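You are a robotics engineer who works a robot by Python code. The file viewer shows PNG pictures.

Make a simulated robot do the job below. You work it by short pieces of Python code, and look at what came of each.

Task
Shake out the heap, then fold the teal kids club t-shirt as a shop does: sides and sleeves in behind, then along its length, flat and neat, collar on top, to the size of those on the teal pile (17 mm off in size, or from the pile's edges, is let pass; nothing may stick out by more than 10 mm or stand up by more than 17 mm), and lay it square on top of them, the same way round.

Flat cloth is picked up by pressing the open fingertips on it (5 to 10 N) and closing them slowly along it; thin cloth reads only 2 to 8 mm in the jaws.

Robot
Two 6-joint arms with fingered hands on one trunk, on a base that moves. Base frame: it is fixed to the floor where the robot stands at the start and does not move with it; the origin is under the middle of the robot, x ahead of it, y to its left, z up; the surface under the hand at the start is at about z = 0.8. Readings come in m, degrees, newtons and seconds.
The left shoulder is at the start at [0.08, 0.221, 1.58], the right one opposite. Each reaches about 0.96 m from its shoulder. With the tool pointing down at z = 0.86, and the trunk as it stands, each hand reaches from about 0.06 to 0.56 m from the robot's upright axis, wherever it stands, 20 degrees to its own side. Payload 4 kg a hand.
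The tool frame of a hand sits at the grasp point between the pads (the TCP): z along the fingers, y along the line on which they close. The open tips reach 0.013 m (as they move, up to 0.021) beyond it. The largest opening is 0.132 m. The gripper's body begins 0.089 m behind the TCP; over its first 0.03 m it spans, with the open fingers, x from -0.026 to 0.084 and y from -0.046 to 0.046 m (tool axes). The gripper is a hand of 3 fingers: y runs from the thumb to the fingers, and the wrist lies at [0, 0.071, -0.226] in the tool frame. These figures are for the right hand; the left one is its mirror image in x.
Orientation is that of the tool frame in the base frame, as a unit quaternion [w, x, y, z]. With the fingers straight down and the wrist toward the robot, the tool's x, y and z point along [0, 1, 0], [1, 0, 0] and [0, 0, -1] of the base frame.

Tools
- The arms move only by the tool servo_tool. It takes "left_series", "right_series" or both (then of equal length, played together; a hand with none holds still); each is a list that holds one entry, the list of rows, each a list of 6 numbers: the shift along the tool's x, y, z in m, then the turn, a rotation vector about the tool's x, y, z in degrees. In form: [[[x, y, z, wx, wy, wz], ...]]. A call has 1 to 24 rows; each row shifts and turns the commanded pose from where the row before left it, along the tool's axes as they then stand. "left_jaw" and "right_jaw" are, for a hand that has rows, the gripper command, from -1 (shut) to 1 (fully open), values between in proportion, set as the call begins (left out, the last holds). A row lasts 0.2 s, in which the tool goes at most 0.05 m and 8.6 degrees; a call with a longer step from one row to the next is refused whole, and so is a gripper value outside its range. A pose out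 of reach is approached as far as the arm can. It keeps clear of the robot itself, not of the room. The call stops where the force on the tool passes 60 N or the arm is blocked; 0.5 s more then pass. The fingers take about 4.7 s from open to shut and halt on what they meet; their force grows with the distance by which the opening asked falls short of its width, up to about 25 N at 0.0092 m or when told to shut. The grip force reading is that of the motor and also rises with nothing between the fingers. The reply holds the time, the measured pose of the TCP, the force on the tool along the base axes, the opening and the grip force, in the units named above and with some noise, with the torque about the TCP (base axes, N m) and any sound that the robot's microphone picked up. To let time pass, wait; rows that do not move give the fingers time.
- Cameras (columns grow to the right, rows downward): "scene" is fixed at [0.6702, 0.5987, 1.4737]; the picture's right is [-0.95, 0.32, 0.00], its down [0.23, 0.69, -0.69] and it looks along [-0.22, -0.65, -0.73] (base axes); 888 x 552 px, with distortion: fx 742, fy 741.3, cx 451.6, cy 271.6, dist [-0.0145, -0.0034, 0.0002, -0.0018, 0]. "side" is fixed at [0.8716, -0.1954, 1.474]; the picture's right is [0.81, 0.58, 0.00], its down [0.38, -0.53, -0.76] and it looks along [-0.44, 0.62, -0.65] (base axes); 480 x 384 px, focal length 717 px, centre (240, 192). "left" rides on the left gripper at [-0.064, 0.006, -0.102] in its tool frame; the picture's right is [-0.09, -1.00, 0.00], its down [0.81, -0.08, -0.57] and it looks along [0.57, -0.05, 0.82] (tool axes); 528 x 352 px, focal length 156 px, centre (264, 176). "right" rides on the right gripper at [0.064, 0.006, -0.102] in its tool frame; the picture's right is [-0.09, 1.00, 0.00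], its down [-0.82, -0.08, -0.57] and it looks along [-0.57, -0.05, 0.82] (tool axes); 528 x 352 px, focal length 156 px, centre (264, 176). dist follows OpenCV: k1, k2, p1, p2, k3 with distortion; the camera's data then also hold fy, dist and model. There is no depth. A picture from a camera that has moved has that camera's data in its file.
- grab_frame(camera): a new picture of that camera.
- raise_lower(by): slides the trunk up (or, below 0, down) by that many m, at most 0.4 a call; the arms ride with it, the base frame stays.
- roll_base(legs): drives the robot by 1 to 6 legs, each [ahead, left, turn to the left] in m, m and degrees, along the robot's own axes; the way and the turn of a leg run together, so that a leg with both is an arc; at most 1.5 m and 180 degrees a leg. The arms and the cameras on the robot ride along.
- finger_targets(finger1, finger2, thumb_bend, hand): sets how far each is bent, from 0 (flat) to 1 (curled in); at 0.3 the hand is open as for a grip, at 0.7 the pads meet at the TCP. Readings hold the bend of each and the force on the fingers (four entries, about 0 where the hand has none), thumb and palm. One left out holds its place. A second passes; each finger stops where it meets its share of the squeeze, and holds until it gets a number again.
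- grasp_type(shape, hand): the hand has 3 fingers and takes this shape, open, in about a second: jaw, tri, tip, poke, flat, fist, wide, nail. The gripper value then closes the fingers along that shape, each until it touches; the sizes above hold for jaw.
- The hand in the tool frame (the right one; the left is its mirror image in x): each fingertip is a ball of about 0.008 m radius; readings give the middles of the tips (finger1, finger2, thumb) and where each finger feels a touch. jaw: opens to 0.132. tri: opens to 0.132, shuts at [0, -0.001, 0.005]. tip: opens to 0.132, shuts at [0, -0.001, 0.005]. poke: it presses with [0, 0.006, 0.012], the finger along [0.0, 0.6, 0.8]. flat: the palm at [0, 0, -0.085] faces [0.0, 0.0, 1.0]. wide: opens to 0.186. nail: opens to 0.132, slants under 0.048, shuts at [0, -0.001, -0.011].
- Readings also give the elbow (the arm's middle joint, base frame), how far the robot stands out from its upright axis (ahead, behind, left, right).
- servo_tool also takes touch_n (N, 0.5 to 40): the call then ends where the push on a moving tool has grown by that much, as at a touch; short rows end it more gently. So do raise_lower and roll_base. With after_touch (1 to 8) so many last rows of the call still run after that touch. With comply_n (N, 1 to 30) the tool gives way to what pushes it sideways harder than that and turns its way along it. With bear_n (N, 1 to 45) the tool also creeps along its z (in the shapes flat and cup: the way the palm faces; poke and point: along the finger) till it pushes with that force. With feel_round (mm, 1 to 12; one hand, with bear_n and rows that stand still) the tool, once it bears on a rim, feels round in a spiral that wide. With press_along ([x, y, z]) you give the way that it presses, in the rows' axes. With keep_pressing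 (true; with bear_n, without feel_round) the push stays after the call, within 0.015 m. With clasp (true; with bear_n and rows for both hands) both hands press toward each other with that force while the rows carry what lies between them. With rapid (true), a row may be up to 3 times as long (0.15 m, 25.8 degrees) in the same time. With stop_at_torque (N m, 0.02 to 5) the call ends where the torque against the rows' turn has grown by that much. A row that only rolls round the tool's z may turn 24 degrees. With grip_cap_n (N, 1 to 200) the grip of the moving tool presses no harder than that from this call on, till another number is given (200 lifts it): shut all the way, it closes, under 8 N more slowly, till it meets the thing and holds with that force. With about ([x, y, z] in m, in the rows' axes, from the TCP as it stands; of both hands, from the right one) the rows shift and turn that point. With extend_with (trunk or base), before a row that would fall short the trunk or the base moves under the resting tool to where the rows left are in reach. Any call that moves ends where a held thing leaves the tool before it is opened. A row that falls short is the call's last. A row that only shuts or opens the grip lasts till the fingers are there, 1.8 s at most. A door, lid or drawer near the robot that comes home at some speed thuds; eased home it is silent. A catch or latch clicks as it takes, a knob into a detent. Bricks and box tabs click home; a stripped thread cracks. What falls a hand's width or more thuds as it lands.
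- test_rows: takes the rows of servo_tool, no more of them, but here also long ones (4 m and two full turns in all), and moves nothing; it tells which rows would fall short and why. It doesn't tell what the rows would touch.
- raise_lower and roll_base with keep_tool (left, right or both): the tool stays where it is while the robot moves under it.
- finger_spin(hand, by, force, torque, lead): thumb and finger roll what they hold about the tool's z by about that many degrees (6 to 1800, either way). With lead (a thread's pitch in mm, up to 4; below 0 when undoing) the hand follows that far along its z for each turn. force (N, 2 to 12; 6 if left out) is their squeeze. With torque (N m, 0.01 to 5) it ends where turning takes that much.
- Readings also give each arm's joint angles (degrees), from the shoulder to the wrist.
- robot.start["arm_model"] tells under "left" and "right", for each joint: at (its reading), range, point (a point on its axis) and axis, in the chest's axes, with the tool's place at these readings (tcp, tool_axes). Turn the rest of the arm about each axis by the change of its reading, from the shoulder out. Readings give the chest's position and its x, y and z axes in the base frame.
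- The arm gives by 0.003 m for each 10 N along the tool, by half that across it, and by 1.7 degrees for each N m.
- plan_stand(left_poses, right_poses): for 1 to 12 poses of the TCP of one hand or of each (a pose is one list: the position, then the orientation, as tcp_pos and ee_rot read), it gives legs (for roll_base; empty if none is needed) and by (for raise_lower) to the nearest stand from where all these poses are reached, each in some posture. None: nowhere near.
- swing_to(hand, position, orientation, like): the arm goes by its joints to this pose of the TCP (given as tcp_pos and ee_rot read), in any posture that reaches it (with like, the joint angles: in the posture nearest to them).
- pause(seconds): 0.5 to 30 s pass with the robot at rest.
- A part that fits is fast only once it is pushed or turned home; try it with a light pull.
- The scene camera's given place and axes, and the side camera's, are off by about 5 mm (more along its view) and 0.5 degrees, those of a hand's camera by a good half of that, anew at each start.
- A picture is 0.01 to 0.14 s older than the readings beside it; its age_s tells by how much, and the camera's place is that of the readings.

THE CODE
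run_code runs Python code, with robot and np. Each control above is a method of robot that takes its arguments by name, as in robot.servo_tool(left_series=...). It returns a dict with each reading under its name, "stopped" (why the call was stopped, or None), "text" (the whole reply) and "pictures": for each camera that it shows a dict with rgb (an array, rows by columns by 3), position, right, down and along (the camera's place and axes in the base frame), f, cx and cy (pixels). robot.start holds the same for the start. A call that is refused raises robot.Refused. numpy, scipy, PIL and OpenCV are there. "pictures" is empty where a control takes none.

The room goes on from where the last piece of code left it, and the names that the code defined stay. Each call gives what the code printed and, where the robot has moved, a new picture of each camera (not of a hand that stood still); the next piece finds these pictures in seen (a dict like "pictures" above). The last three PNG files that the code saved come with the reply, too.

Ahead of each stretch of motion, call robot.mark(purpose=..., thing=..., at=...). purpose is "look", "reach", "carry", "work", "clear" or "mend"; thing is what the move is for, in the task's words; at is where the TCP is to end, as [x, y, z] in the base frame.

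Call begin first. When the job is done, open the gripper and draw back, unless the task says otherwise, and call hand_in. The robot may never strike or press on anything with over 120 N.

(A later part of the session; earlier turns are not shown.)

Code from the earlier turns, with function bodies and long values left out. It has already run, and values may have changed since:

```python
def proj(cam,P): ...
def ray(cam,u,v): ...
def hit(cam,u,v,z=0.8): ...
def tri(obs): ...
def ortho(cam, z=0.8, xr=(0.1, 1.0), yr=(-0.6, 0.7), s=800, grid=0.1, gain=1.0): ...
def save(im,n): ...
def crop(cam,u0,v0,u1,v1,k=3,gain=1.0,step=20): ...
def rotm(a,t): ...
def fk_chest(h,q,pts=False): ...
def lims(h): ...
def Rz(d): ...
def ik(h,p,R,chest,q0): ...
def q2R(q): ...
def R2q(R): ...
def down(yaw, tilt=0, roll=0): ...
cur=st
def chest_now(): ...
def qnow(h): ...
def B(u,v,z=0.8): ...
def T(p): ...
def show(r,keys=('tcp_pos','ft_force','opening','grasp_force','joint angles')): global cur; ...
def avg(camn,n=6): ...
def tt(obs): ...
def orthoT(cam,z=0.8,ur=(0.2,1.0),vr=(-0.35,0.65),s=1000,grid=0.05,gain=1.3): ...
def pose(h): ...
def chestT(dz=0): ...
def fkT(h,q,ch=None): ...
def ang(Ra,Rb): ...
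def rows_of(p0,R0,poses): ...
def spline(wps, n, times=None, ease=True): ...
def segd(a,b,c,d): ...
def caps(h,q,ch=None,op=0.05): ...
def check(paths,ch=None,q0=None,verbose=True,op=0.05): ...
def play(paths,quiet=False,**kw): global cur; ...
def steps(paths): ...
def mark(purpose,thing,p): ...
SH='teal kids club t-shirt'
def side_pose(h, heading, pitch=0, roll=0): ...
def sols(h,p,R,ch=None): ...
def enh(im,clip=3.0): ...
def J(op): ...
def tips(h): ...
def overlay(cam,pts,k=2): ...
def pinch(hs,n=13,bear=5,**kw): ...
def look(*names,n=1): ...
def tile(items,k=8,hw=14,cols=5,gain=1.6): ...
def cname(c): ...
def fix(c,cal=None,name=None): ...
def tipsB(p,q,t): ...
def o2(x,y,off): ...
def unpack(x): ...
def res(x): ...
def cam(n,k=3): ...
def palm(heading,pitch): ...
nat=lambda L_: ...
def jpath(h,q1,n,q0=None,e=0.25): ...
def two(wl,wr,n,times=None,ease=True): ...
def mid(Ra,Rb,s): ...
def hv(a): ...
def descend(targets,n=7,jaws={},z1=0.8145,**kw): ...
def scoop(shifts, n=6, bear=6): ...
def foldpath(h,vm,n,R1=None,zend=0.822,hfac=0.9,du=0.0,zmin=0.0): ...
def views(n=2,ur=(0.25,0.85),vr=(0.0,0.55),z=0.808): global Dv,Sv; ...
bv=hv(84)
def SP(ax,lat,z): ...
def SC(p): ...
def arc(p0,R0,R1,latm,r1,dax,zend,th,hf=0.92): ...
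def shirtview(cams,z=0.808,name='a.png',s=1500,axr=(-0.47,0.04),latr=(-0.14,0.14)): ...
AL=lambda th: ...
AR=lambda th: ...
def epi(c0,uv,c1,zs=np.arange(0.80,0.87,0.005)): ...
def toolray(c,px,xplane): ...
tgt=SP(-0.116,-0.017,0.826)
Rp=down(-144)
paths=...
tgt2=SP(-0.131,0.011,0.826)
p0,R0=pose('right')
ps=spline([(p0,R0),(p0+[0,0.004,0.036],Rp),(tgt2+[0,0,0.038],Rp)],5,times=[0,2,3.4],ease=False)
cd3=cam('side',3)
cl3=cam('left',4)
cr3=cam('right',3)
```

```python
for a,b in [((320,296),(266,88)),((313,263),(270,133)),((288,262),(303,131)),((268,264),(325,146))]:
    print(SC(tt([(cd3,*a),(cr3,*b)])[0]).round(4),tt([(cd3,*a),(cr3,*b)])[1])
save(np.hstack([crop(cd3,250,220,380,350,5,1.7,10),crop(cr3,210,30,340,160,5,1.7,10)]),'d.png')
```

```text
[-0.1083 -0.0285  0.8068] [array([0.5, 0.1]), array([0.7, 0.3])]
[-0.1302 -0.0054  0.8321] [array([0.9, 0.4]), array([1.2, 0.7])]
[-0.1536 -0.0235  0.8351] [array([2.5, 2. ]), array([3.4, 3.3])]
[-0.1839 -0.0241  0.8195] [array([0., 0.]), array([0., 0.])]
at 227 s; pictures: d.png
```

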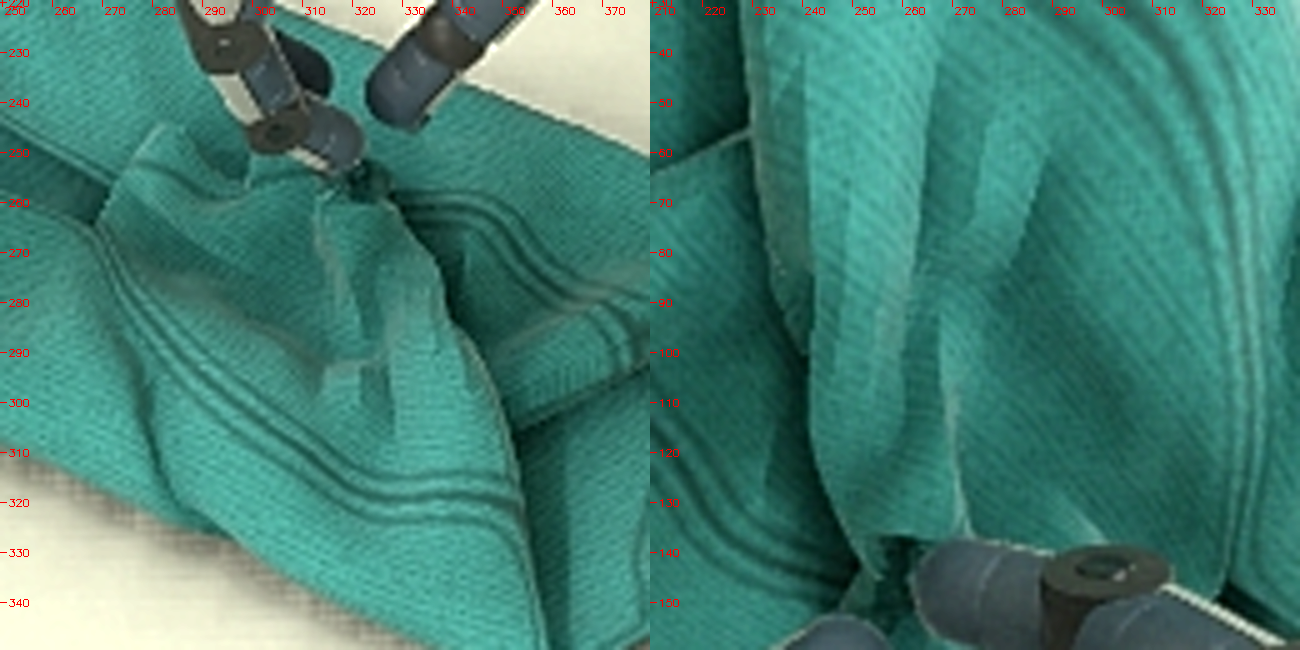

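```python
p0,R0=pose('right')
r=play({'right':[(tgt2+[0,0,0.024],Rp)]+[(tgt2+[0,0,d],Rp) for d in (0.017,0.012,0.008,0.004,0.001,-0.002,-0.005,-0.008)]},touch_n=7)
cs=cam('scene',3); cl3=cam('left',3); cr3=cam('right',3)
def bearing(c,u,v):
    a=T(hit(c,u,v,0.6)) if False else None
    d=T(np.array(c['along'])+np.array(c['right'])*(u-c['cx'])/c['f']+np.array(c['down'])*(v-c['cy'])/c['f']); return T(c['position'])[:2].round(3),np.degrees(np.arctan2(d[1],d[0])).round(2)
for px in [(886,153),(768,383),(886,238),(794,406)]: print(px,bearing(cs,*px))
print({k:v for k,v in cur.items() if k not in('pictures','text') and not k.startswith(('left_','right_'))})
save(np.vstack([crop(cl3,0,150,528,352,2,1.8,20),crop(cr3,0,150,528,352,2,1.8,20)]),'h.png')
```

```text
t 229.8 stopped None
  left uvz [0.7655 0.32   0.885 ] {'ft_force': [0.9, -0.1, -0.9], 'opening': 0.0258, 'grasp_force': 0.1, 'joint angles': [-7.4, 44.1, 0.0, 59.6, 19.1, -67.9, 150.2]}
  right uvz [0.656  0.2417 0.8206] {'ft_force': [-0.5, -0.6, 7.5], 'opening': 0.0045, 'grasp_force': 0.0, 'joint angles': [-21.2, 28.5, 0.0, 76.0, 10.0, -65.5, 164.9]}
  err right [-0.0004  0.0006  0.0026] 0.2
(886, 153) (array([0.78 , 0.448]), np.float64(-157.02))
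(768, 383) (array([0.78 , 0.448]), np.float64(-157.32))
(886, 238) (array([0.78 , 0.448]), np.float64(-160.04))
(794, 406) (array([0.78 , 0.448]), np.float64(-160.61))
{'stopped': None, 'time': 229.8, 'trunk travel left (down, up)': [-0.563, 0.277], 'robot x, y, heading': [-0.046, 0.2101, 12.6], 'stands out': [0.82, 0.29, 0.3, 0.31], 'chest position': [-0.0418, 0.2122, 1.3109], 'chest axes': [[0.9758, 0.2188, -0.0028], [-0.2188, 0.9758, -0.0002], [0.0027, 0.0008, 1.0]], 'arm_model': {'left': {'at': [-0.02, 36.64, 0.0, 56.58, -0.12, -104.4, -0.03], 'range': [[-107.0, 107.0], [-66.0, 124.0], [0.0, 0.0], [2.0, 147.0], [-164.0, 164.0], [-115.0, 115.0], [-172.0, 172.0]], 'point': [[0.074, 0.2196, 0.1042], [0.0744, 0.2197, 0.0006], [0.1419, 0.2197, -0.0895], [0.3296, 0.2198, -0.2768], [0.4411, 0.2198, -0.3081], [0.6733, 0.2197, -0.2943], [0.6599, 0.2199, -0.363]], 'axis': [[-0.0035, -0.0007, 1.0], [-0.0004, -1.0, -0.0007], [0.0, 0.0, 0.0], [-0.0004, -1.0, -0.0007], [-0.9982, 0.0005, -0.0597], [-0.0003, -1.0, -0.0028], [0.1904, -0.0028, 0.9817]], 'slides': [False, False, False, False, False, False, False], 'tcp': [0.7209, 0.2202, -0.5258], 'tool_axes': [[0.0008, 1.0, 0.0027], [0.8744, -0.002, 0.4852], [0.4852, 0.002, -0.8744]]}, 'right': {'at': [-24.27, 41.68, 0.0, 37.9, 17.02, -115.84, 26.7], 'range': [[-107.0, 107.0], [-66.0, 124.0], [0.0, 0.0], [2.0, 147.0], [-164.0, 164.0], [-115.0, 115.0], [-172.0, 172.0]], 'point': [[0.074, -0.222, 0.1039], [0.0744, -0.222, 0.0002], [0.1429, -0.1912, -0.0835], [0.3285, -0.1076, -0.2536], [0.4205, -0.0662, -0.3104], [0.6292, 0.0279, -0.3517], [0.5845, 0.0279, -0.4055]], 'axis': [[0.0035, 0.0007, -1.0], [0.411, -0.9116, 0.0008], [0.0, 0.0, 0.0], [0.411, -0.9116, 0.0008], [0.8972, 0.4043, -0.1775], [0.3458, -0.8933, -0.2872], [-0.6382, 0.0005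, -0.7699]], 'slides': [False, False, False, False, False, False, False], 'tcp': [0.5598, 0.028, -0.5777], 'tool_axes': [[0.0002, 1.0, 0.0005], [1.0, -0.0002, 0.0059], [0.0059, 0.0005, -1.0]]}}, "left joints allow a turn about the tool's z of": [60.0, -10.0], "right joints allow a turn about the tool's z of": [0.0, -110.0], 'stopped in row 7 (left hand)': "the force on the tool changed by as much as was asked; the commanded pose now lies on the row's line, as far along as the tool got", 'stopped in row 8 (left hand)': "the force on the tool changed by as much as was asked; the commanded pose now lies on the row's line, as far along as the tool got"}
at 230 s; pictures: scene, right, side, h.png
```

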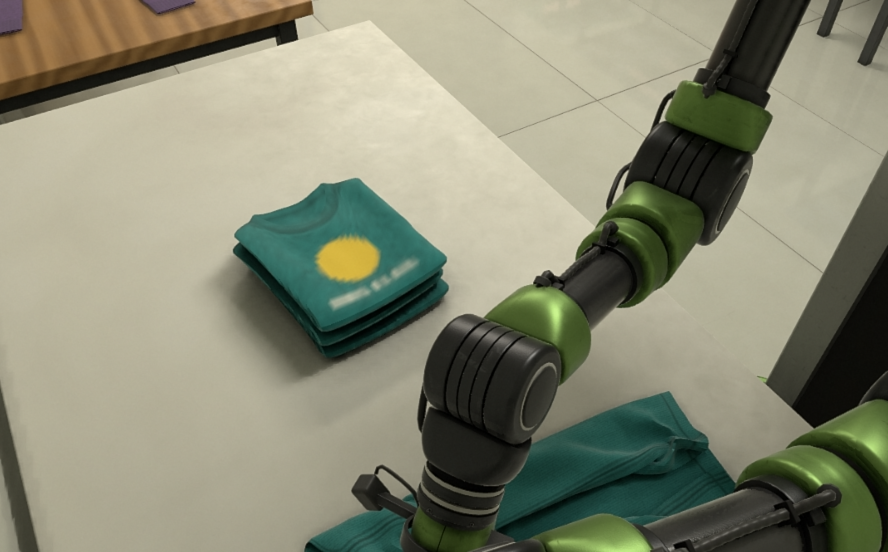

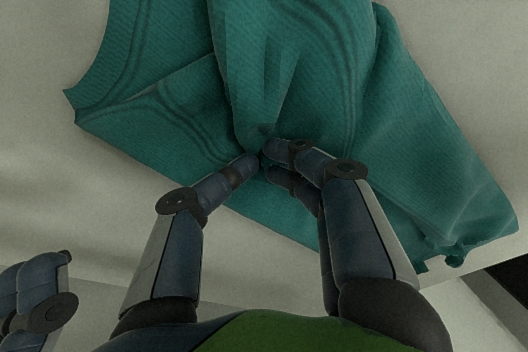

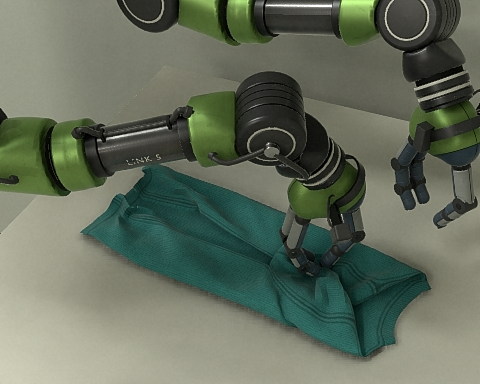

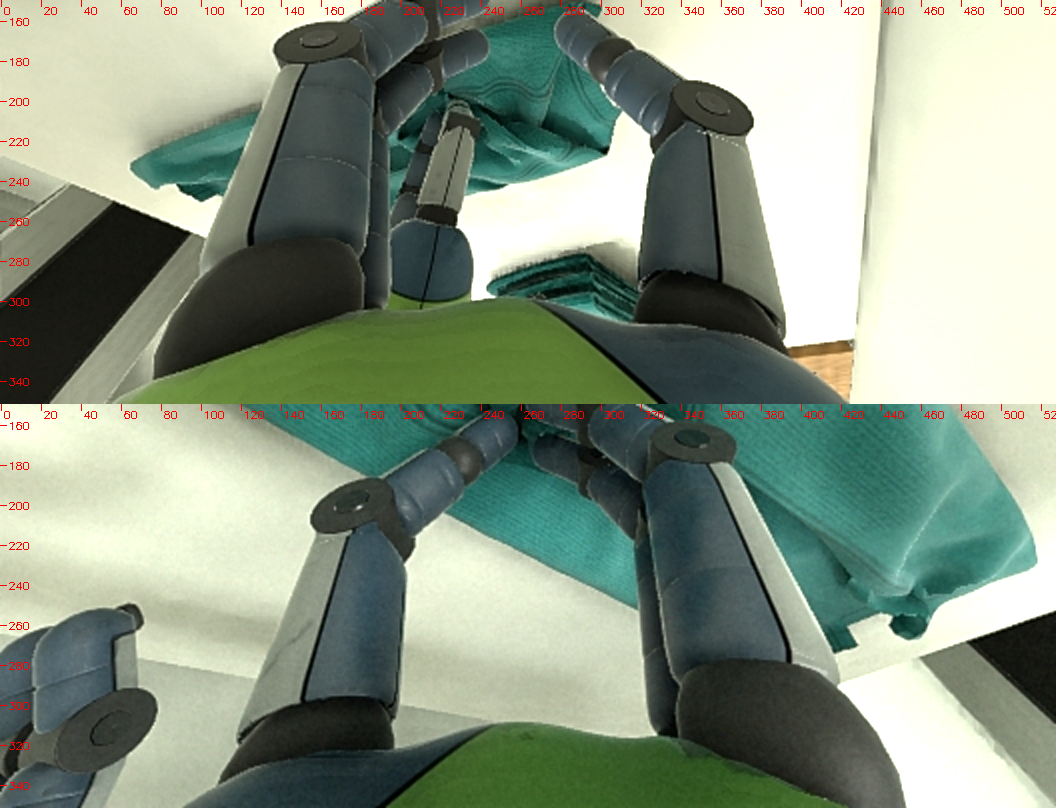

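```python
for px in [(35,242),(57,251),(95,267),(102,269),(0,262),(0,300),(20,352)]: print('L',px,bearing(cl3,*px))
for px in [(459,277),(485,268)]: print('R',px,bearing(cr3,*px))
def inter(a,b):
    (p,t),(q,s)=a,b; M=np.stack([hv(t)[:2],-hv(s)[:2]],1); k=np.linalg.solve(M,q-p); return (p+k[0]*hv(t)[:2]).round(3)
print('right edge of column',inter(bearing(cs,768,383),bearing(cl3,102,269)),' right edge of black',inter(bearing(cs,794,406),bearing(cl3,95,267)), 'left edge black', inter(bearing(cl3,57,251),bearing(cr3,485,268)),'left edge',inter(bearing(cl3,35,242),bearing(cr3,459,277)))
def chs(du=0,dv=0,dz=0,dh=0):
    p,R=chestT(dz); return p+[du,dv,0],Rz(dh)@R
pL=SP(-0.014,0.068,0.815); pR=SP(-0.033,-0.092,0.815)
for du,dz in [(0,0),(0,-0.15),(0.06,-0.1),(0.08,-0.15),(0.10,-0.1),(0.12,-0.1),(0.14,0)]:
    ql,el=ik('left',pL,down(32),chs(du,0,dz),np.array([-10,50,30,0,-60,30.])); qr,er=ik('right',pR,down(-45),chs(du,0,dz),np.array([-10,50,30,0,-60,30.]))
    print(du,dz,ql.round(),round(el,4),qr.round(),round(er,4))
```

```text
L (35, 242) (array([0.799, 0.372]), np.float64(-177.9))
L (57, 251) (array([0.799, 0.372]), np.float64(-173.87))
L (95, 267) (array([0.799, 0.372]), np.float64(-165.8))
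L (102, 269) (array([0.799, 0.372]), np.float64(-164.3))
L (0, 262) (array([0.799, 0.372]), np.float64(-178.77))
L (0, 300) (array([0.799, 0.372]), np.float64(-174.08))
L (20, 352) (array([0.799, 0.372]), np.float64(-166.22))
R (459, 277) (array([0.684, 0.188]), np.float64(168.69))
R (485, 268) (array([0.684, 0.188]), np.float64(173.42))
right edge of column [0.185 0.2  ]  right edge of black [-0.037  0.16 ] left edge black [-0.087  0.277] left edge [-0.076  0.34 ]
0 0 [ -9.  64.  12.  25. -94.  38.] 0.0627 [ -6.  63.  12.  31. -95.  49.] 0.0303
0 -0.15 [  -9.   75.   12.   27. -109.   44.] 0.0379 [  -6.   75.   12.   32. -110.   57.] 0.0045
0.06 -0.1 [ -10.   71.   12.   27. -111.   45.] 0.0066 [  -7.   75.    2.   32. -107.   54.] 0.0246
0.08 -0.15 [ -10.   79.    2.   27. -113.   45.] 0.0107 [  -7.   78.    2.   33. -114.   57.] 0.0443
0.1 -0.1 [ -10.   75.    2.   27. -110.   44.] 0.0164 [  -7.   74.    2.   32. -111.   55.] 0.0494
0.12 -0.1 [ -10.   74.    2.   27. -112.   44.] 0.0287 [  -8.   73.    2.   33. -113.   56.] 0.0618
0.14 0 [ -11.   50.   35.   29. -115.   49.] 0.0149 [  -8.   32.   67.   37. -115.   68.] 0.0254
at 230 s; pictures: none, as the robot has not moved
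```

```python
def best(h,p,R,ch,seeds=([-10,40,60,20,-90,40],[-10,20,90,-20,-90,-40],[10,30,80,60,-80,90])):
    return min((ik(h,p,R,ch,np.array(s,float)) for s in seeds),key=lambda a:round(a[1],4))
for dz in (0,0.08,0.16):
  for du in (0.10,0.14,0.18):
    for tl in (0,8):
        ql,el=best('left',pL,down(32,tl),chs(du,0,dz)); qr,er=best('right',pR,down(-45,tl),chs(du,0,dz))
        print(du,dz,tl,ql.round(),round(el,4),qr.round(),round(er,4))
```

```text
0.1 0 0 [ -10.   62.   12.   26. -104.   41.] 0.0019 [  -7.   42.   52.   35. -115.   62.] 0.0058
0.1 0 8 [ -12.   49.   40.   23. -112.   48.] 0.0 [ -10.   37.   62.   29. -115.   64.] 0.0011
0.14 0 0 [ -11.   50.   35.   29. -115.   49.] 0.0149 [  -8.   32.   67.   37. -115.   68.] 0.0254
0.14 0 8 [ -13.   40.   55.   25. -115.   53.] 0.0155 [ -11.   29.   74.   30. -115.   68.] 0.0174
0.18 0 0 [ -12.   37.   55.   32. -115.   57.] 0.0433 [  -9.   22.   82.   38. -115.   72.] 0.0368
0.18 0 8 [ -14.   29.   72.   26. -115.   57.] 0.0339 [ -12.   20.   86.   31. -115.   71.] 0.0277
0.1 0.08 0 [-10.  56.  12.  26. -94.  38.] 0.0242 [  -7.   46.   31.   31. -102.   52.] 0.0
0.1 0.08 8 [-12.  56.  12.  21. -91.  39.] 0.0082 [ -10.   39.   45.   26. -102.   57.] 0.0
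0.14 0.08 0 [-11.  55.  12.  26. -98.  39.] 0.0012 [  -8.   34.   52.   33. -110.   58.] 0.0
0.14 0.08 8 [ -13.   41.   41.   23. -105.   46.] 0.0 [ -10.   30.   61.   27. -108.   60.] 0.0
0.18 0.08 0 [ -11.   37.   47.   28. -113.   47.] 0.0 [  -8.   26.   66.   34. -114.   62.] 0.0
0.18 0.08 8 [ -14.   31.   58.   24. -111.   50.] 0.0 [ -11.   22.   72.   28. -111.   63.] 0.0
0.1 0.16 0 [-11.  50.  12.  25. -83.  34.] 0.0525 [ -8.  49.  12.  31. -84.  43.] 0.0224
0.1 0.16 8 [-12.  50.  12.  22. -79.  36.] 0.037 [-10.  49.  12.  26. -80.  46.] 0.009
0.14 0.16 0 [-11.  49.  12.  26. -87.  35.] 0.0299 [ -8.  48.  12.  31. -87.  44.] 0.0003
0.14 0.16 8 [-13.  49.  12.  22. -83.  37.] 0.0142 [-10.  35.  39.  26. -92.  52.] 0.0
0.18 0.16 0 [-12.  48.  12.  26. -90.  36.] 0.008 [  -8.   30.   46.   32. -100.   53.] 0.0
0.18 0.16 8 [-14.  38.  32.  22. -94.  42.] 0.0 [-11.  25.  55.  27. -98.  56.] 0.0
at 230 s; pictures: none, as the robot has not moved
```

```python
RL=down(32); RR=down(-44)
CL=SP(-0.012,0.071,0.815); CR=SP(-0.031,-0.091,0.815)
mark('reach','shoulders of the '+SH,CL+[0,0,0.06])
r=robot.raise_lower(by=0.10); show(r)
pl,Rl=pose('left'); pr,Rr=pose('right')
DU=np.array([0.17,0,0])
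eL=CL-DU+[0,0.006,0.065]; eR=CR-DU+[0,-0.006,0.065]
paths=two([(pl,Rl),((pl+eL)/2+[0,0.02,0],down(88)),(eL,RL)],[(pr,Rr),((pr+eR)/2+[0,-0.03,0.008],down(-94)),(eR,RR)],18,times=[0,1,2])
steps(paths); Q=check(paths,op=0.03)
```

```text
t 231.7 stopped None
  left uvz [0.7669 0.3198 0.9845] {'ft_force': [0.9, 0.0, -0.4], 'opening': 0.0258, 'grasp_force': 0.1, 'joint angles': [-7.5, 44.1, 0.0, 59.6, 19.1, -68.0, 150.3]}
  right uvz [0.6564 0.242  0.9171] {'ft_force': [0.0, 0.6, 0.2], 'opening': 0.0038, 'grasp_force': 0.0, 'joint angles': [-21.2, 28.3, 0.0, 75.8, 10.0, -65.2, 164.9]}
left 18 max step 0.014 8.48
right 18 max step 0.0126 7.48
left maxerr 0.0174 at 17 qmin [ -11.   38.   46.   22. -115.   50.] qmax [ -4.  44.  60.  40. -69. 145.] maxdq 7.1 end [ -11.   41.   46.   29. -115.   50.]
right maxerr 0.0201 at 17 qmin [ -20.   25.   71.   13. -115.   65.] qmax [ -7.  28.  79.  41. -66. 160.] maxdq 7.0 end [  -8.   26.   71.   36. -115.   65.]
arm gap [ 0.035 17.     4.     4.   ]
at 232 s; pictures: scene, right, left, side
```

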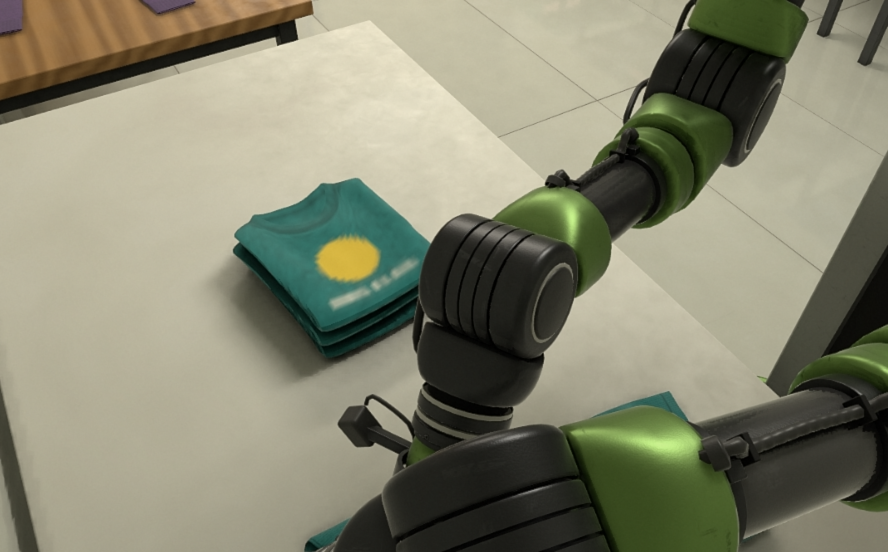

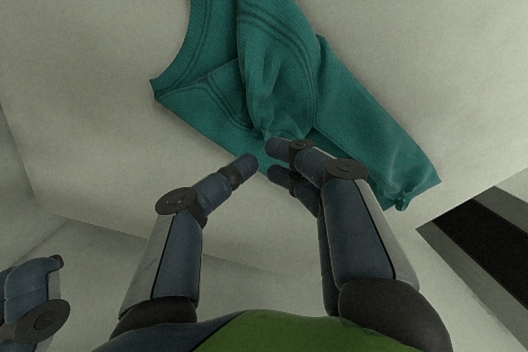

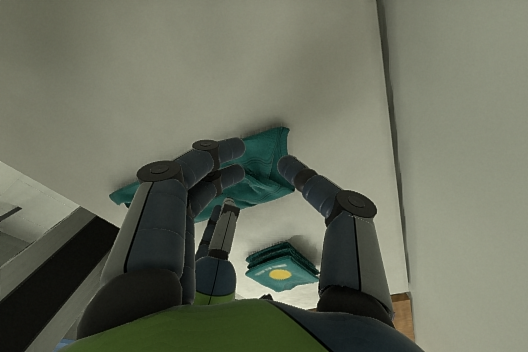

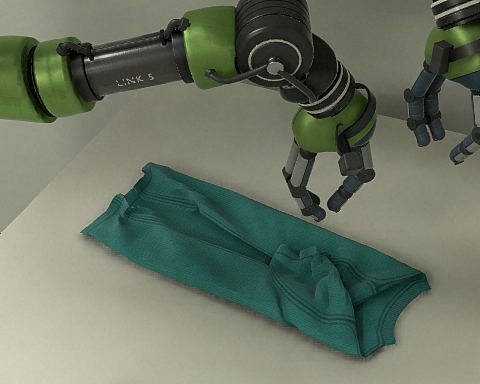

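```python
AM=-0.2305
def tiltR(R,phi): return rotm(bv,-np.radians(phi))@R
def foldpose(p0,R0,th,phi,dlat=0.008,zend=0.835,hf=0.9,am=None):
    am=AM if am is None else am
    ax,lat,z=SC(p0); r=ax-am; t=np.radians(th); s=th/180
    return SP(am+r*np.cos(t),lat+dlat*s,z+(zend-z)*s+hf*r*np.sin(t)),tiltR(R0,phi)
gL=SP(-0.024,0.062,0.816); gR=SP(-0.043,-0.078,0.816)
sched=[(0,0),(15,10),(30,20),(45,30),(60,38),(75,44),(90,48)]
for du,dz in [(0.15,0),(0.17,0.03),(0.18,0.06),(0.2,0.08),(0.21,0.12),(0.23,0.17)]:
    out=[]
    for h,g,R in (('left',gL,RL),('right',gR,RR)):
        q=np.array([-10,30,60,28,-105,50.]); row=[]
        qq,e=ik(h,g+[0.01,0,0],R,chs(du,0,dz),q); row.append('g q4 %d q6 %d e%.3f|'%(qq[2],qq[4],e))
        for th,ph in sched[1:]:
            p,Rt=foldpose(g,R,th,ph); q,e=ik(h,p,Rt,chs(du,0,dz),q); row.append('%d/%d%s'%(q[2],q[4],'!' if e>0.002 else ''))
        out.append(' '.join(row))
    print(du,dz); print('  ',out[0]); print('  ',out[1])
```

```text
Traceback (most recent call last):
  File "code113", line 13, in <module>
    qq,e=ik(h,g+[0.01,0,0],R,chs(du,0,dz),q); row.append('g q4 %d q6 %d e%.3f|'%(qq[2],qq[4],e))
         ~~^^^^^^^^^^^^^^^^^^^^^^^^^^^^^^^^^
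  File "code6", line 25, in ik
    lo,hi=lims(h)
          ~~~~^^^
  File "code6", line 20, in lims
    r=np.array(AM[h]['range'])[IDX]; return r[:,0],r[:,1]
               ~~^^^
TypeError: 'float' object is not subscriptable
at 232 s; pictures: none, as the robot has not moved
```

```python
AM=robot.start['arm_model']; AXM=-0.2305
def foldpose(p0,R0,th,phi,dlat=0.008,zend=0.835,hf=0.9,am=None):
    am=AXM if am is None else am
    ax,lat,z=SC(p0); r=ax-am; t=np.radians(th); s=th/180
    return SP(am+r*np.cos(t),lat+dlat*s,z+(zend-z)*s+hf*r*np.sin(t)),tiltR(R0,phi)
print(fkT('left',qnow('left'))[0],pose('left')[0])
for du,dz in [(0.15,0),(0.17,0.03),(0.18,0.06),(0.2,0.08),(0.21,0.12),(0.23,0.17)]:
    out=[]
    for h,g,R in (('left',gL,RL),('right',gR,RR)):
        q=np.array([-10,30,60,28,-105,50.]); row=[]
        qq,e=ik(h,g+[0.01,0,0],R,chs(du,0,dz),q); row.append('g q4 %d q6 %d e%.3f|'%(qq[2],qq[4],e))
        for th,ph in sched[1:]:
            p,Rt=foldpose(g,R,th,ph); q,e=ik(h,p,Rt,chs(du,0,dz),q); row.append('%d/%d%s'%(q[2],q[4],'!' if e>0.002 else ''))
        out.append(' '.join(row))
    print(du,dz); print('  ',out[0]); print('  ',out[1])
```

```text
[0.76220757 0.31861503 0.98648584] [0.76689239 0.31975807 0.9845    ]
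0.15 0
   g q4 12 q6 -96 e0.001| 65/-113 87/-114! 106/-114 121/-113 133/-109 142/-103
   g q4 50 q6 -106 e0.000| 77/-111 95/-111 111/-108 123/-105 132/-100 139/-94
0.17 0.03
   g q4 12 q6 -93 e0.001| 65/-110 88/-112 106/-111 121/-108 132/-103 141/-96
   g q4 50 q6 -104 e0.000| 77/-107 95/-107 110/-104 122/-99 131/-94 137/-87
0.18 0.06
   g q4 12 q6 -89 e0.007| 62/-106 86/-109 104/-107 119/-103 130/-98 137/-89
   g q4 44 q6 -99 e0.000| 74/-104 93/-103 108/-99 120/-94 128/-88 133/-81
0.2 0.08
   g q4 12 q6 -88 e0.004| 64/-105 87/-106 105/-104 119/-100 129/-93 136/-84
   g q4 46 q6 -97 e0.000| 75/-101 93/-100 108/-96 120/-90 127/-83 132/-76
0.21 0.12
   g q4 12 q6 -82 e0.017| 57/-98 82/-101 100/-98 114/-93 124/-86 131/-76
   g q4 33 q6 -89 e0.000| 68/-96 88/-94 104/-90 115/-83 122/-75 126/-69
0.23 0.17
   g q4 12 q6 -76 e0.032| 48/-90 76/-93 95/-90 109/-84 118/-76 123/-66
   g q4 12 q6 -75 e0.007| 60/-88 82/-87 98/-81 108/-74 115/-66 118/-59
at 232 s; pictures: none, as the robot has not moved
```

```python
sched=[(0,0),(15,12),(30,22),(45,31),(60,38),(75,44),(90,48)]
for du,dz in [(0.19,0),(0.19,0.03),(0.21,0.03),(0.21,0.05),(0.22,0.06),(0.23,0.08)]:
    out=[]
    for h,g,R in (('left',gL,RL),('right',gR,RR)):
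        q=np.array([-10,30,60,28,-105,50.]); row=[]
        qq,e=ik(h,g+[0.01,0,0],R,chs(du,0,dz),q); row.append('g q4 %d q6 %d e%.3f|'%(qq[2],qq[4],e))
        qq,e=ik(h,g+[0.01,0,0.05],tiltR(R,8),chs(du,0,dz),q); row.append('hov q4 %d q6 %d e%.3f|'%(qq[2],qq[4],e))
        for th,ph in sched[1:]:
            p,Rt=foldpose(g,R,th,ph); q,e=ik(h,p,Rt,chs(du,0,dz),q); row.append('%d/%d%s'%(q[2],q[4],'!' if e>0.002 else ''))
        out.append(' '.join(row))
    print(du,dz); print('  ',out[0]); print('  ',out[1])
```

```text
0.19 0
   g q4 46 q6 -110 e0.000| hov q4 69 q6 -114 e0.006| 78/-114! 98/-114! 114/-114 127/-113 138/-108 146/-100
   g q4 64 q6 -110 e0.000| hov q4 81 q6 -114 e0.000| 88/-111 104/-110 118/-108 129/-104 137/-98 143/-92
0.19 0.03
   g q4 35 q6 -103 e0.000| hov q4 63 q6 -111 e0.000| 73/-111 93/-112 110/-110 124/-108 135/-102 143/-94
   g q4 57 q6 -106 e0.000| hov q4 77 q6 -110 e0.000| 83/-107 100/-106 114/-103 125/-99 133/-93 138/-86
0.21 0.03
   g q4 46 q6 -107 e0.000| hov q4 69 q6 -113 e0.000| 78/-112 97/-112 113/-111 127/-108 137/-101 144/-92
   g q4 63 q6 -107 e0.000| hov q4 81 q6 -110 e0.000| 87/-108 104/-106 117/-103 128/-98 135/-91 140/-85
0.21 0.05
   g q4 38 q6 -103 e0.000| hov q4 65 q6 -110 e0.000| 74/-109 95/-109 111/-108 124/-104 135/-97 142/-88
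   g q4 58 q6 -104 e0.000| hov q4 78 q6 -108 e0.000| 84/-105 101/-103 114/-99 125/-95 133/-88 137/-81
0.22 0.06
   g q4 40 q6 -102 e0.000| hov q4 66 q6 -109 e0.000| 75/-108 95/-108 111/-106 124/-102 134/-95 141/-85
   g q4 59 q6 -103 e0.000| hov q4 78 q6 -107 e0.000| 84/-104 101/-102 114/-98 125/-92 132/-85 136/-78
0.23 0.08
   g q4 36 q6 -99 e0.000| hov q4 65 q6 -107 e0.000| 73/-105 94/-105 110/-103 123/-98 133/-91 139/-80
   g q4 56 q6 -100 e0.000| hov q4 77 q6 -104 e0.000| 83/-101 99/-99 113/-94 123/-88 130/-81 134/-74
at 232 s; pictures: none, as the robot has not moved
```

```python
r=robot.raise_lower(by=0.04); cur={**cur,**r}
pl,Rl=pose('left'); pr,Rr=pose('right')
DU=np.array([0.20,0,0])
eL=CL-DU+[0,0.006,0.06]; eR=CR-DU+[0,-0.006,0.06]
paths=two([(pl,Rl),((pl+eL)/2+[0,0.02,0],down(88)),(eL,tiltR(RL,8))],[(pr,Rr),((pr+eR)/2+[0,-0.03,0.008],down(-94)),(eR,tiltR(RR,8))],19,times=[0,1,2])
steps(paths); Q=check(paths,op=0.03)
r=play(paths,left_jaw=J(0.028),right_jaw=J(0.028))
Sv,Dv,Lv,Rv=cam('scene',3),cam('side',4),cam('left',3),cam('right',3)
shirtview([Dv,Lv,Rv],0.812,'a.png',1500)
```

```text
left 19 max step 0.0169 8.02
right 19 max step 0.0135 7.13
left maxerr 0.0000 at 7 qmin [ -11.   26.   59.   22. -113.   47.] qmax [ -4.  44.  67.  40. -69. 145.] maxdq 6.9 end [ -11.   26.   67.   28. -113.   47.]
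right maxerr 0.0000 at 17 qmin [ -20.   17.   75.   13. -112.   60.] qmax [ -8.  28.  80.  39. -66. 160.] maxdq 6.9 end [  -9.   17.   80.   32. -112.   60.]
arm gap [ 0.037 18.     4.     4.   ]
t 237.4 stopped None
  left uvz [0.5795 0.2939 0.8762] {'ft_force': [-0.1, -0.5, 1.4], 'opening': 0.0275, 'grasp_force': 0.1, 'joint angles': [-11.5, 25.1, 0.0, 68.1, 27.9, -114.0, 48.2]}
  right uvz [0.5445 0.1224 0.8757] {'ft_force': [0.9, 0.5, 0.5], 'opening': 0.0274, 'grasp_force': 0.0, 'joint angles': [-9.1, 16.2, 0.0, 81.2, 31.9, -112.2, 60.1]}
  err left [-0.0015 -0.0005  0.0012] 0.4
  err right [-0.0007 -0.0008  0.0007] 0.3
at 237 s; pictures: scene, right, left, side, a.png
```

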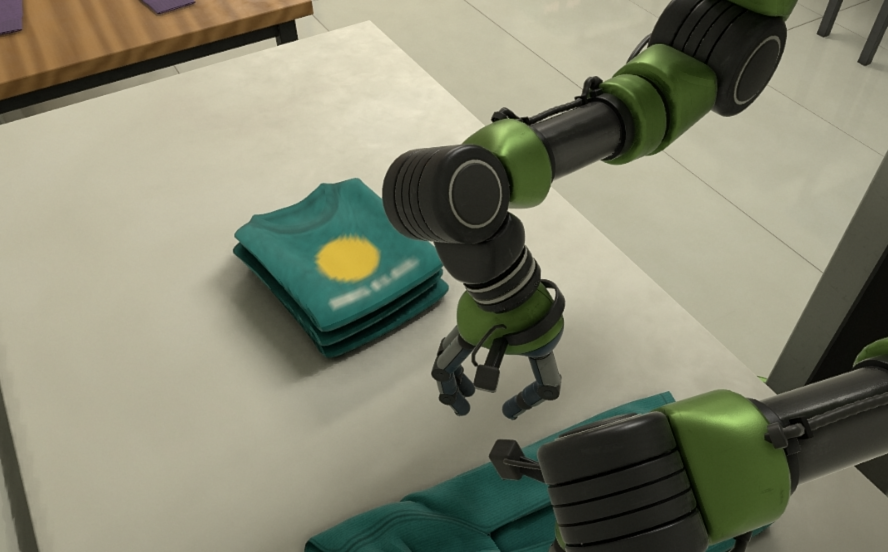

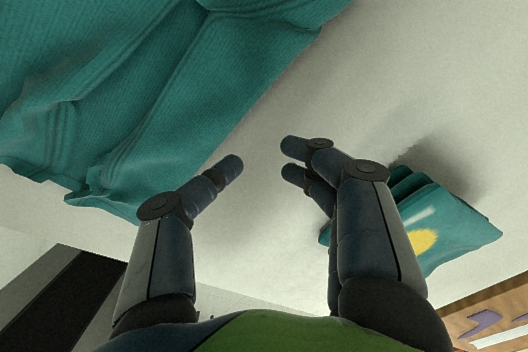

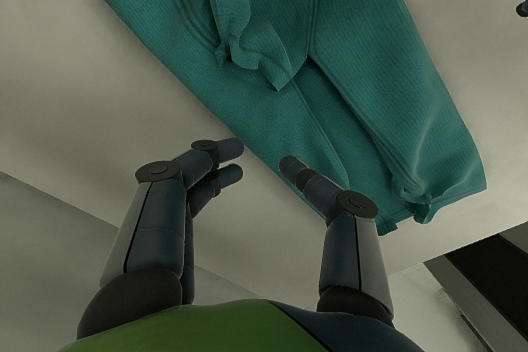

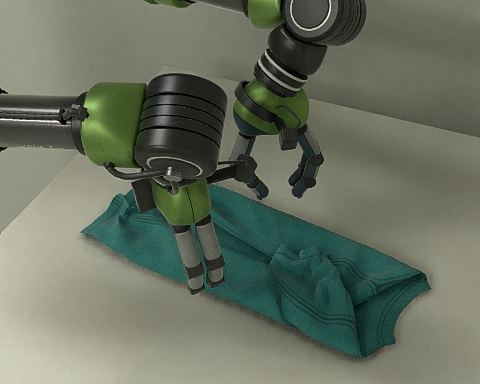

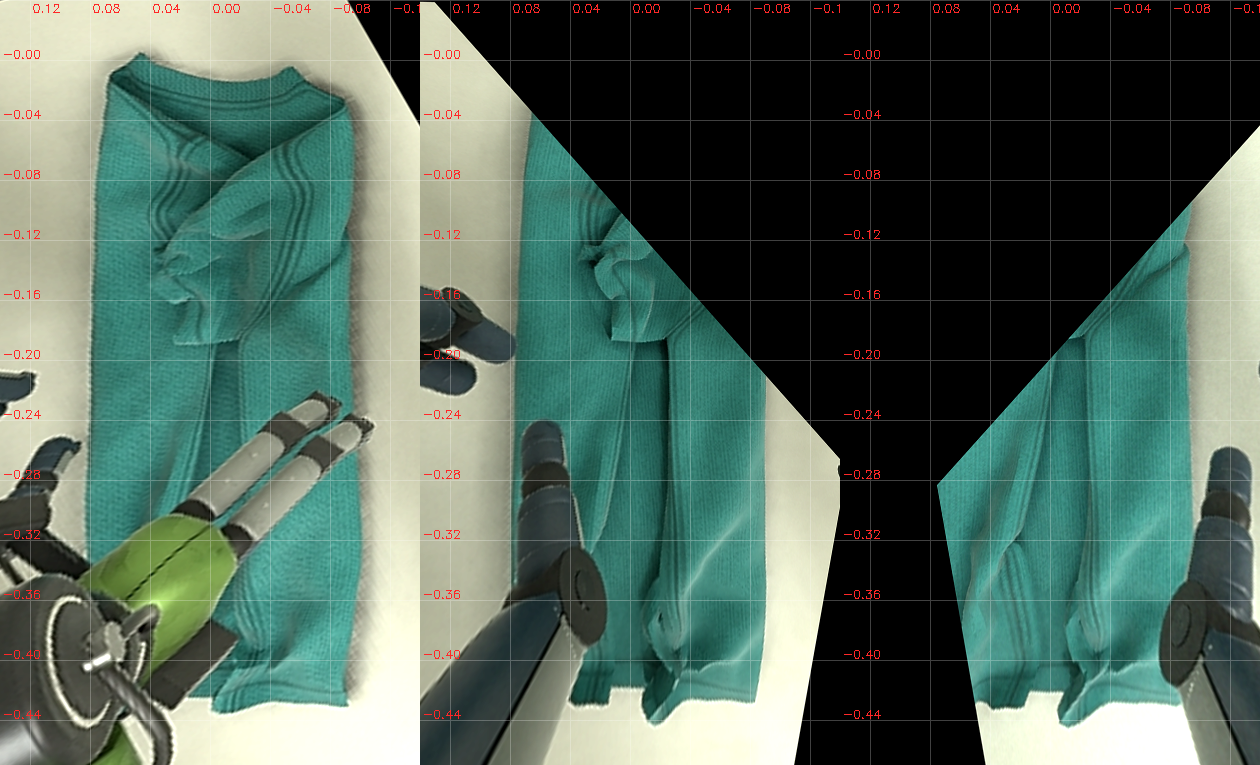

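```python
print('hem crumple',[SC(tt(o)[0]).round(3) for o in ([(Lv,425,222),(Rv,66,198)],)])
r=robot.roll_base(legs=[[0.20,0,0]]); show(r); print(r['robot x, y, heading'], T(np.r_[r['robot x, y, heading'][:2],0]))
Sv,Dv,Lv,Rv=cam('scene',3),cam('side',4),cam('left',3),cam('right',3)
shirtview([Dv,Lv,Rv],0.810,'a.png',2200,(-0.16,0.04),(-0.12,0.11))
```

```text
hem crumple [array([-0.416, -0.013,  0.828])]
t 239.7 stopped None
  left uvz [0.7803 0.2976 0.8756] {'ft_force': [-0.4, -0.8, 0.8], 'opening': 0.0275, 'grasp_force': 0.1, 'joint angles': [-11.5, 25.2, 0.0, 68.0, 27.9, -114.0, 48.2]}
  right uvz [0.7459 0.1261 0.8745] {'ft_force': [0.3, 0.7, 0.5], 'opening': 0.0274, 'grasp_force': 0.1, 'joint angles': [-9.1, 16.4, 0.0, 81.0, 31.9, -112.1, 60.1]}
[0.1496, 0.2575, 12.7] [0.20063755 0.2200704  0.        ]
at 240 s; pictures: scene, right, left, side, a.png
```

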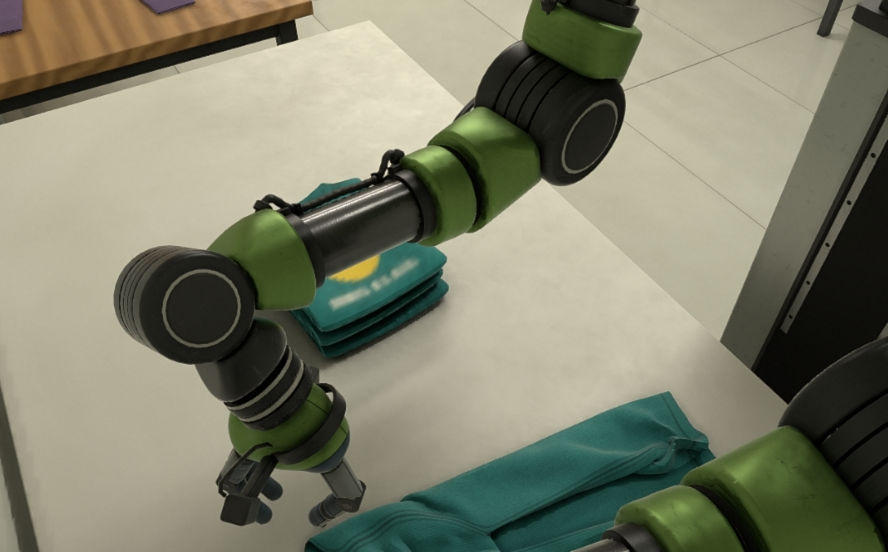

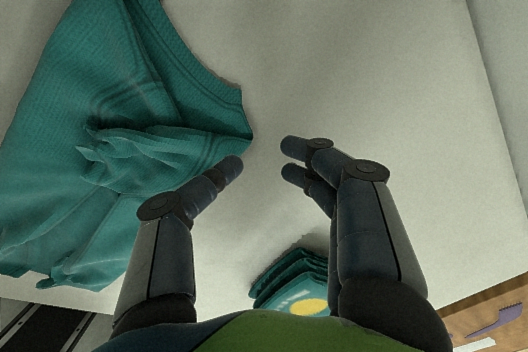

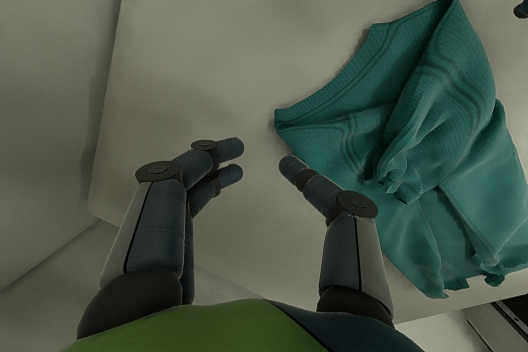

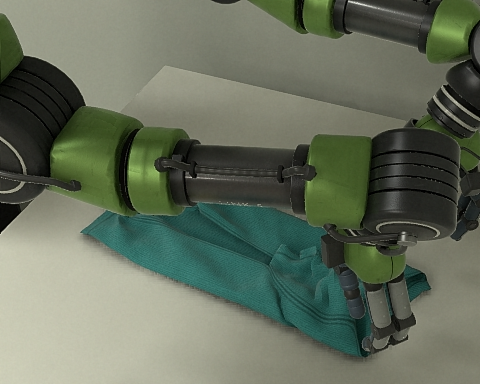

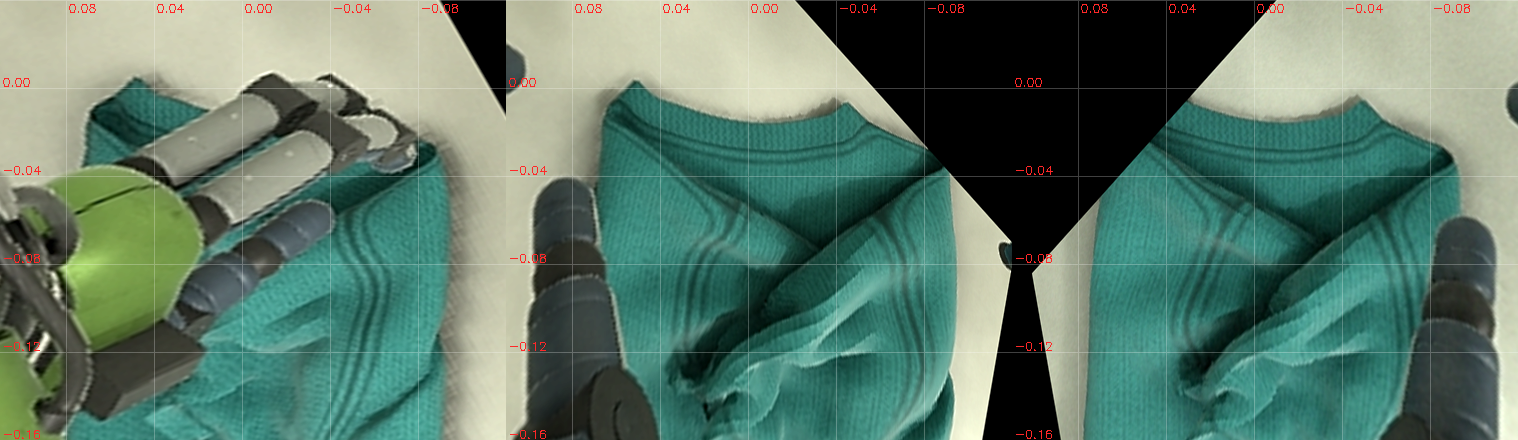

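```python
tL=SP(-0.028,0.0555,0.8142); tR=SP(-0.0505,-0.0765,0.8142)
dL=RL[:,1]; dR=RR[:,1]
aL=tL+0.0222*dL; aR=tR+0.0222*dR
mark('reach','shoulders of the '+SH,aL)
r=descend({'left':(aL[:2],RL),'right':(aR[:2],RR)},n=5,z1=0.8148)
Lv,Rv=cam('left',2),cam('right',2)
save(np.hstack([crop(Lv,190,80,350,230,4,1.8),crop(Rv,180,80,340,230,4,1.8)]),'a.png')
```

```text
left 7 max step 0.0168 2.27
right 7 max step 0.0169 2.36
left maxerr 0.0000 at 4 qmin [ -12.   28.   34.   27. -113.   42.] qmax [ -12.   38.   61.   28. -102.   48.] maxdq 7.1 end [ -12.   38.   34.   27. -102.   42.]
right maxerr 0.0000 at 3 qmin [  -9.   18.   59.   32. -112.   56.] qmax [  -9.   24.   76.   33. -106.   60.] maxdq 4.8 end [  -9.   24.   59.   32. -106.   56.]
arm gap [0.025 4.    4.    4.   ]
t 241.7 stopped None
  left uvz [0.7816 0.286  0.8166] {'ft_force': [-1.6, -0.3, 5.0], 'opening': 0.0286, 'grasp_force': 0.0, 'joint angles': [-12.3, 36.7, 0.0, 37.7, 27.1, -103.7, 43.3]}
  right uvz [0.7423 0.1304 0.8173] {'ft_force': [-0.8, -0.3, 4.8], 'opening': 0.0277, 'grasp_force': 0.0, 'joint angles': [-8.7, 22.7, 0.0, 60.9, 32.6, -107.3, 56.4]}
  err left [-0.0007 -0.0004  0.0018] 0.2
  err right [-0.0009  0.0001  0.0025] 0.2
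left [0.0, 0.0, 0.1, 0.0, 0.1, 0.0] None
right [0.0, 0.0, 0.0, 0.0, 0.0, 0.0] None
at 242 s; pictures: scene, right, left, side, a.png
```

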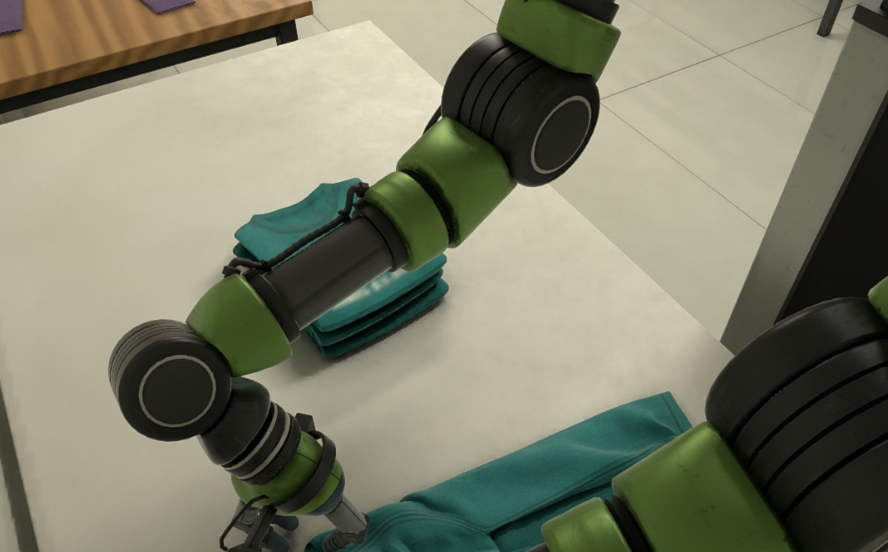

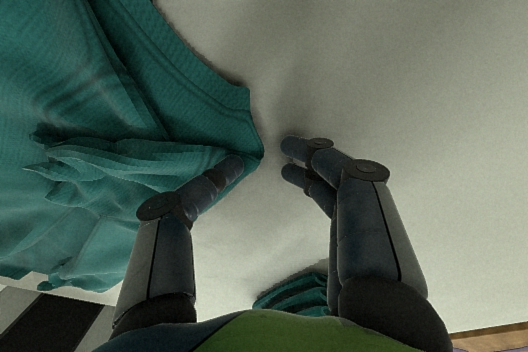

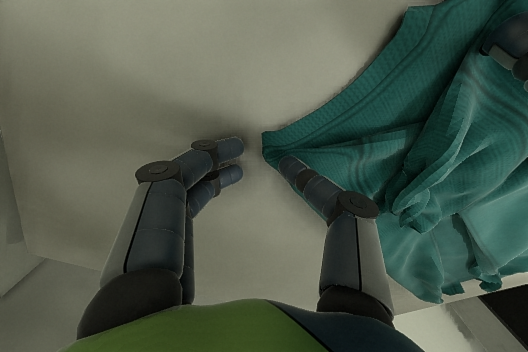

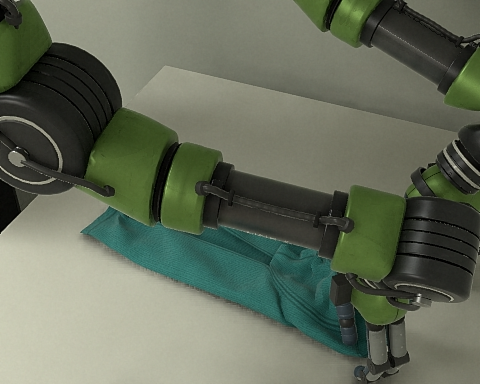

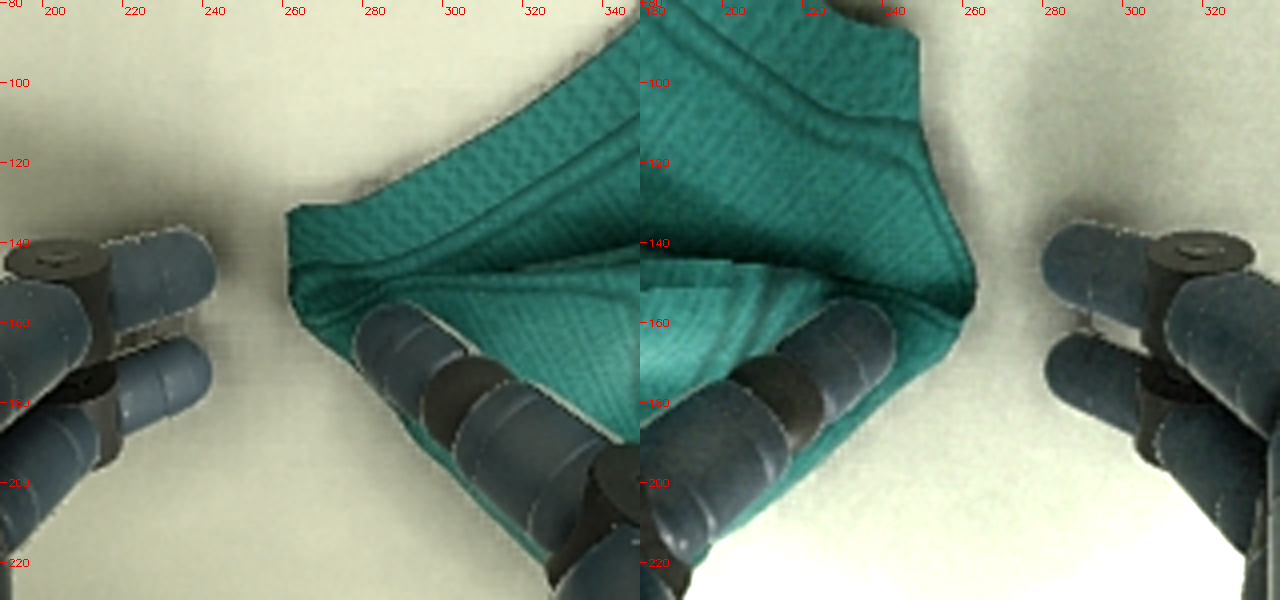

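```python
r=scoop({'left':-0.013*dL,'right':-0.012*dR},n=7)
Lv,Rv=cam('left',2),cam('right',2)
save(np.hstack([crop(Lv,190,80,350,230,4,1.8),crop(Rv,180,80,340,230,4,1.8)]),'a.png')
print(SC(pose('left')[0]),SC(pose('right')[0]))
```

```text
t 243.8 stopped None
  left uvz [0.7718 0.2789 0.8162] {'ft_force': [-1.2, -0.7, 4.5], 'opening': 0.0, 'grasp_force': 24.5, 'joint angles': [-13.2, 33.9, 0.0, 42.5, 27.8, -105.1, 45.1]}
  right uvz [0.7343 0.1388 0.8153] {'ft_force': [0.5, 0.6, 3.3], 'opening': 0.0, 'grasp_force': 25.3, 'joint angles': [-9.8, 21.4, 0.0, 62.7, 33.0, -107.0, 57.5]}
left [[-0.0115, 0.0007, 0.005], [0.0124, 0.0011, 0.0053], [0.0, -0.0023, 0.0031]]
right [[0.012, -0.001, 0.0046], [-0.0123, -0.0004, 0.0042], [-0.0007, -0.0019, 0.0007]]
[-0.02017864  0.06062772  0.8162    ] [-0.0427868  -0.08266875  0.8153    ]
at 244 s; pictures: scene, right, left, side, a.png
```

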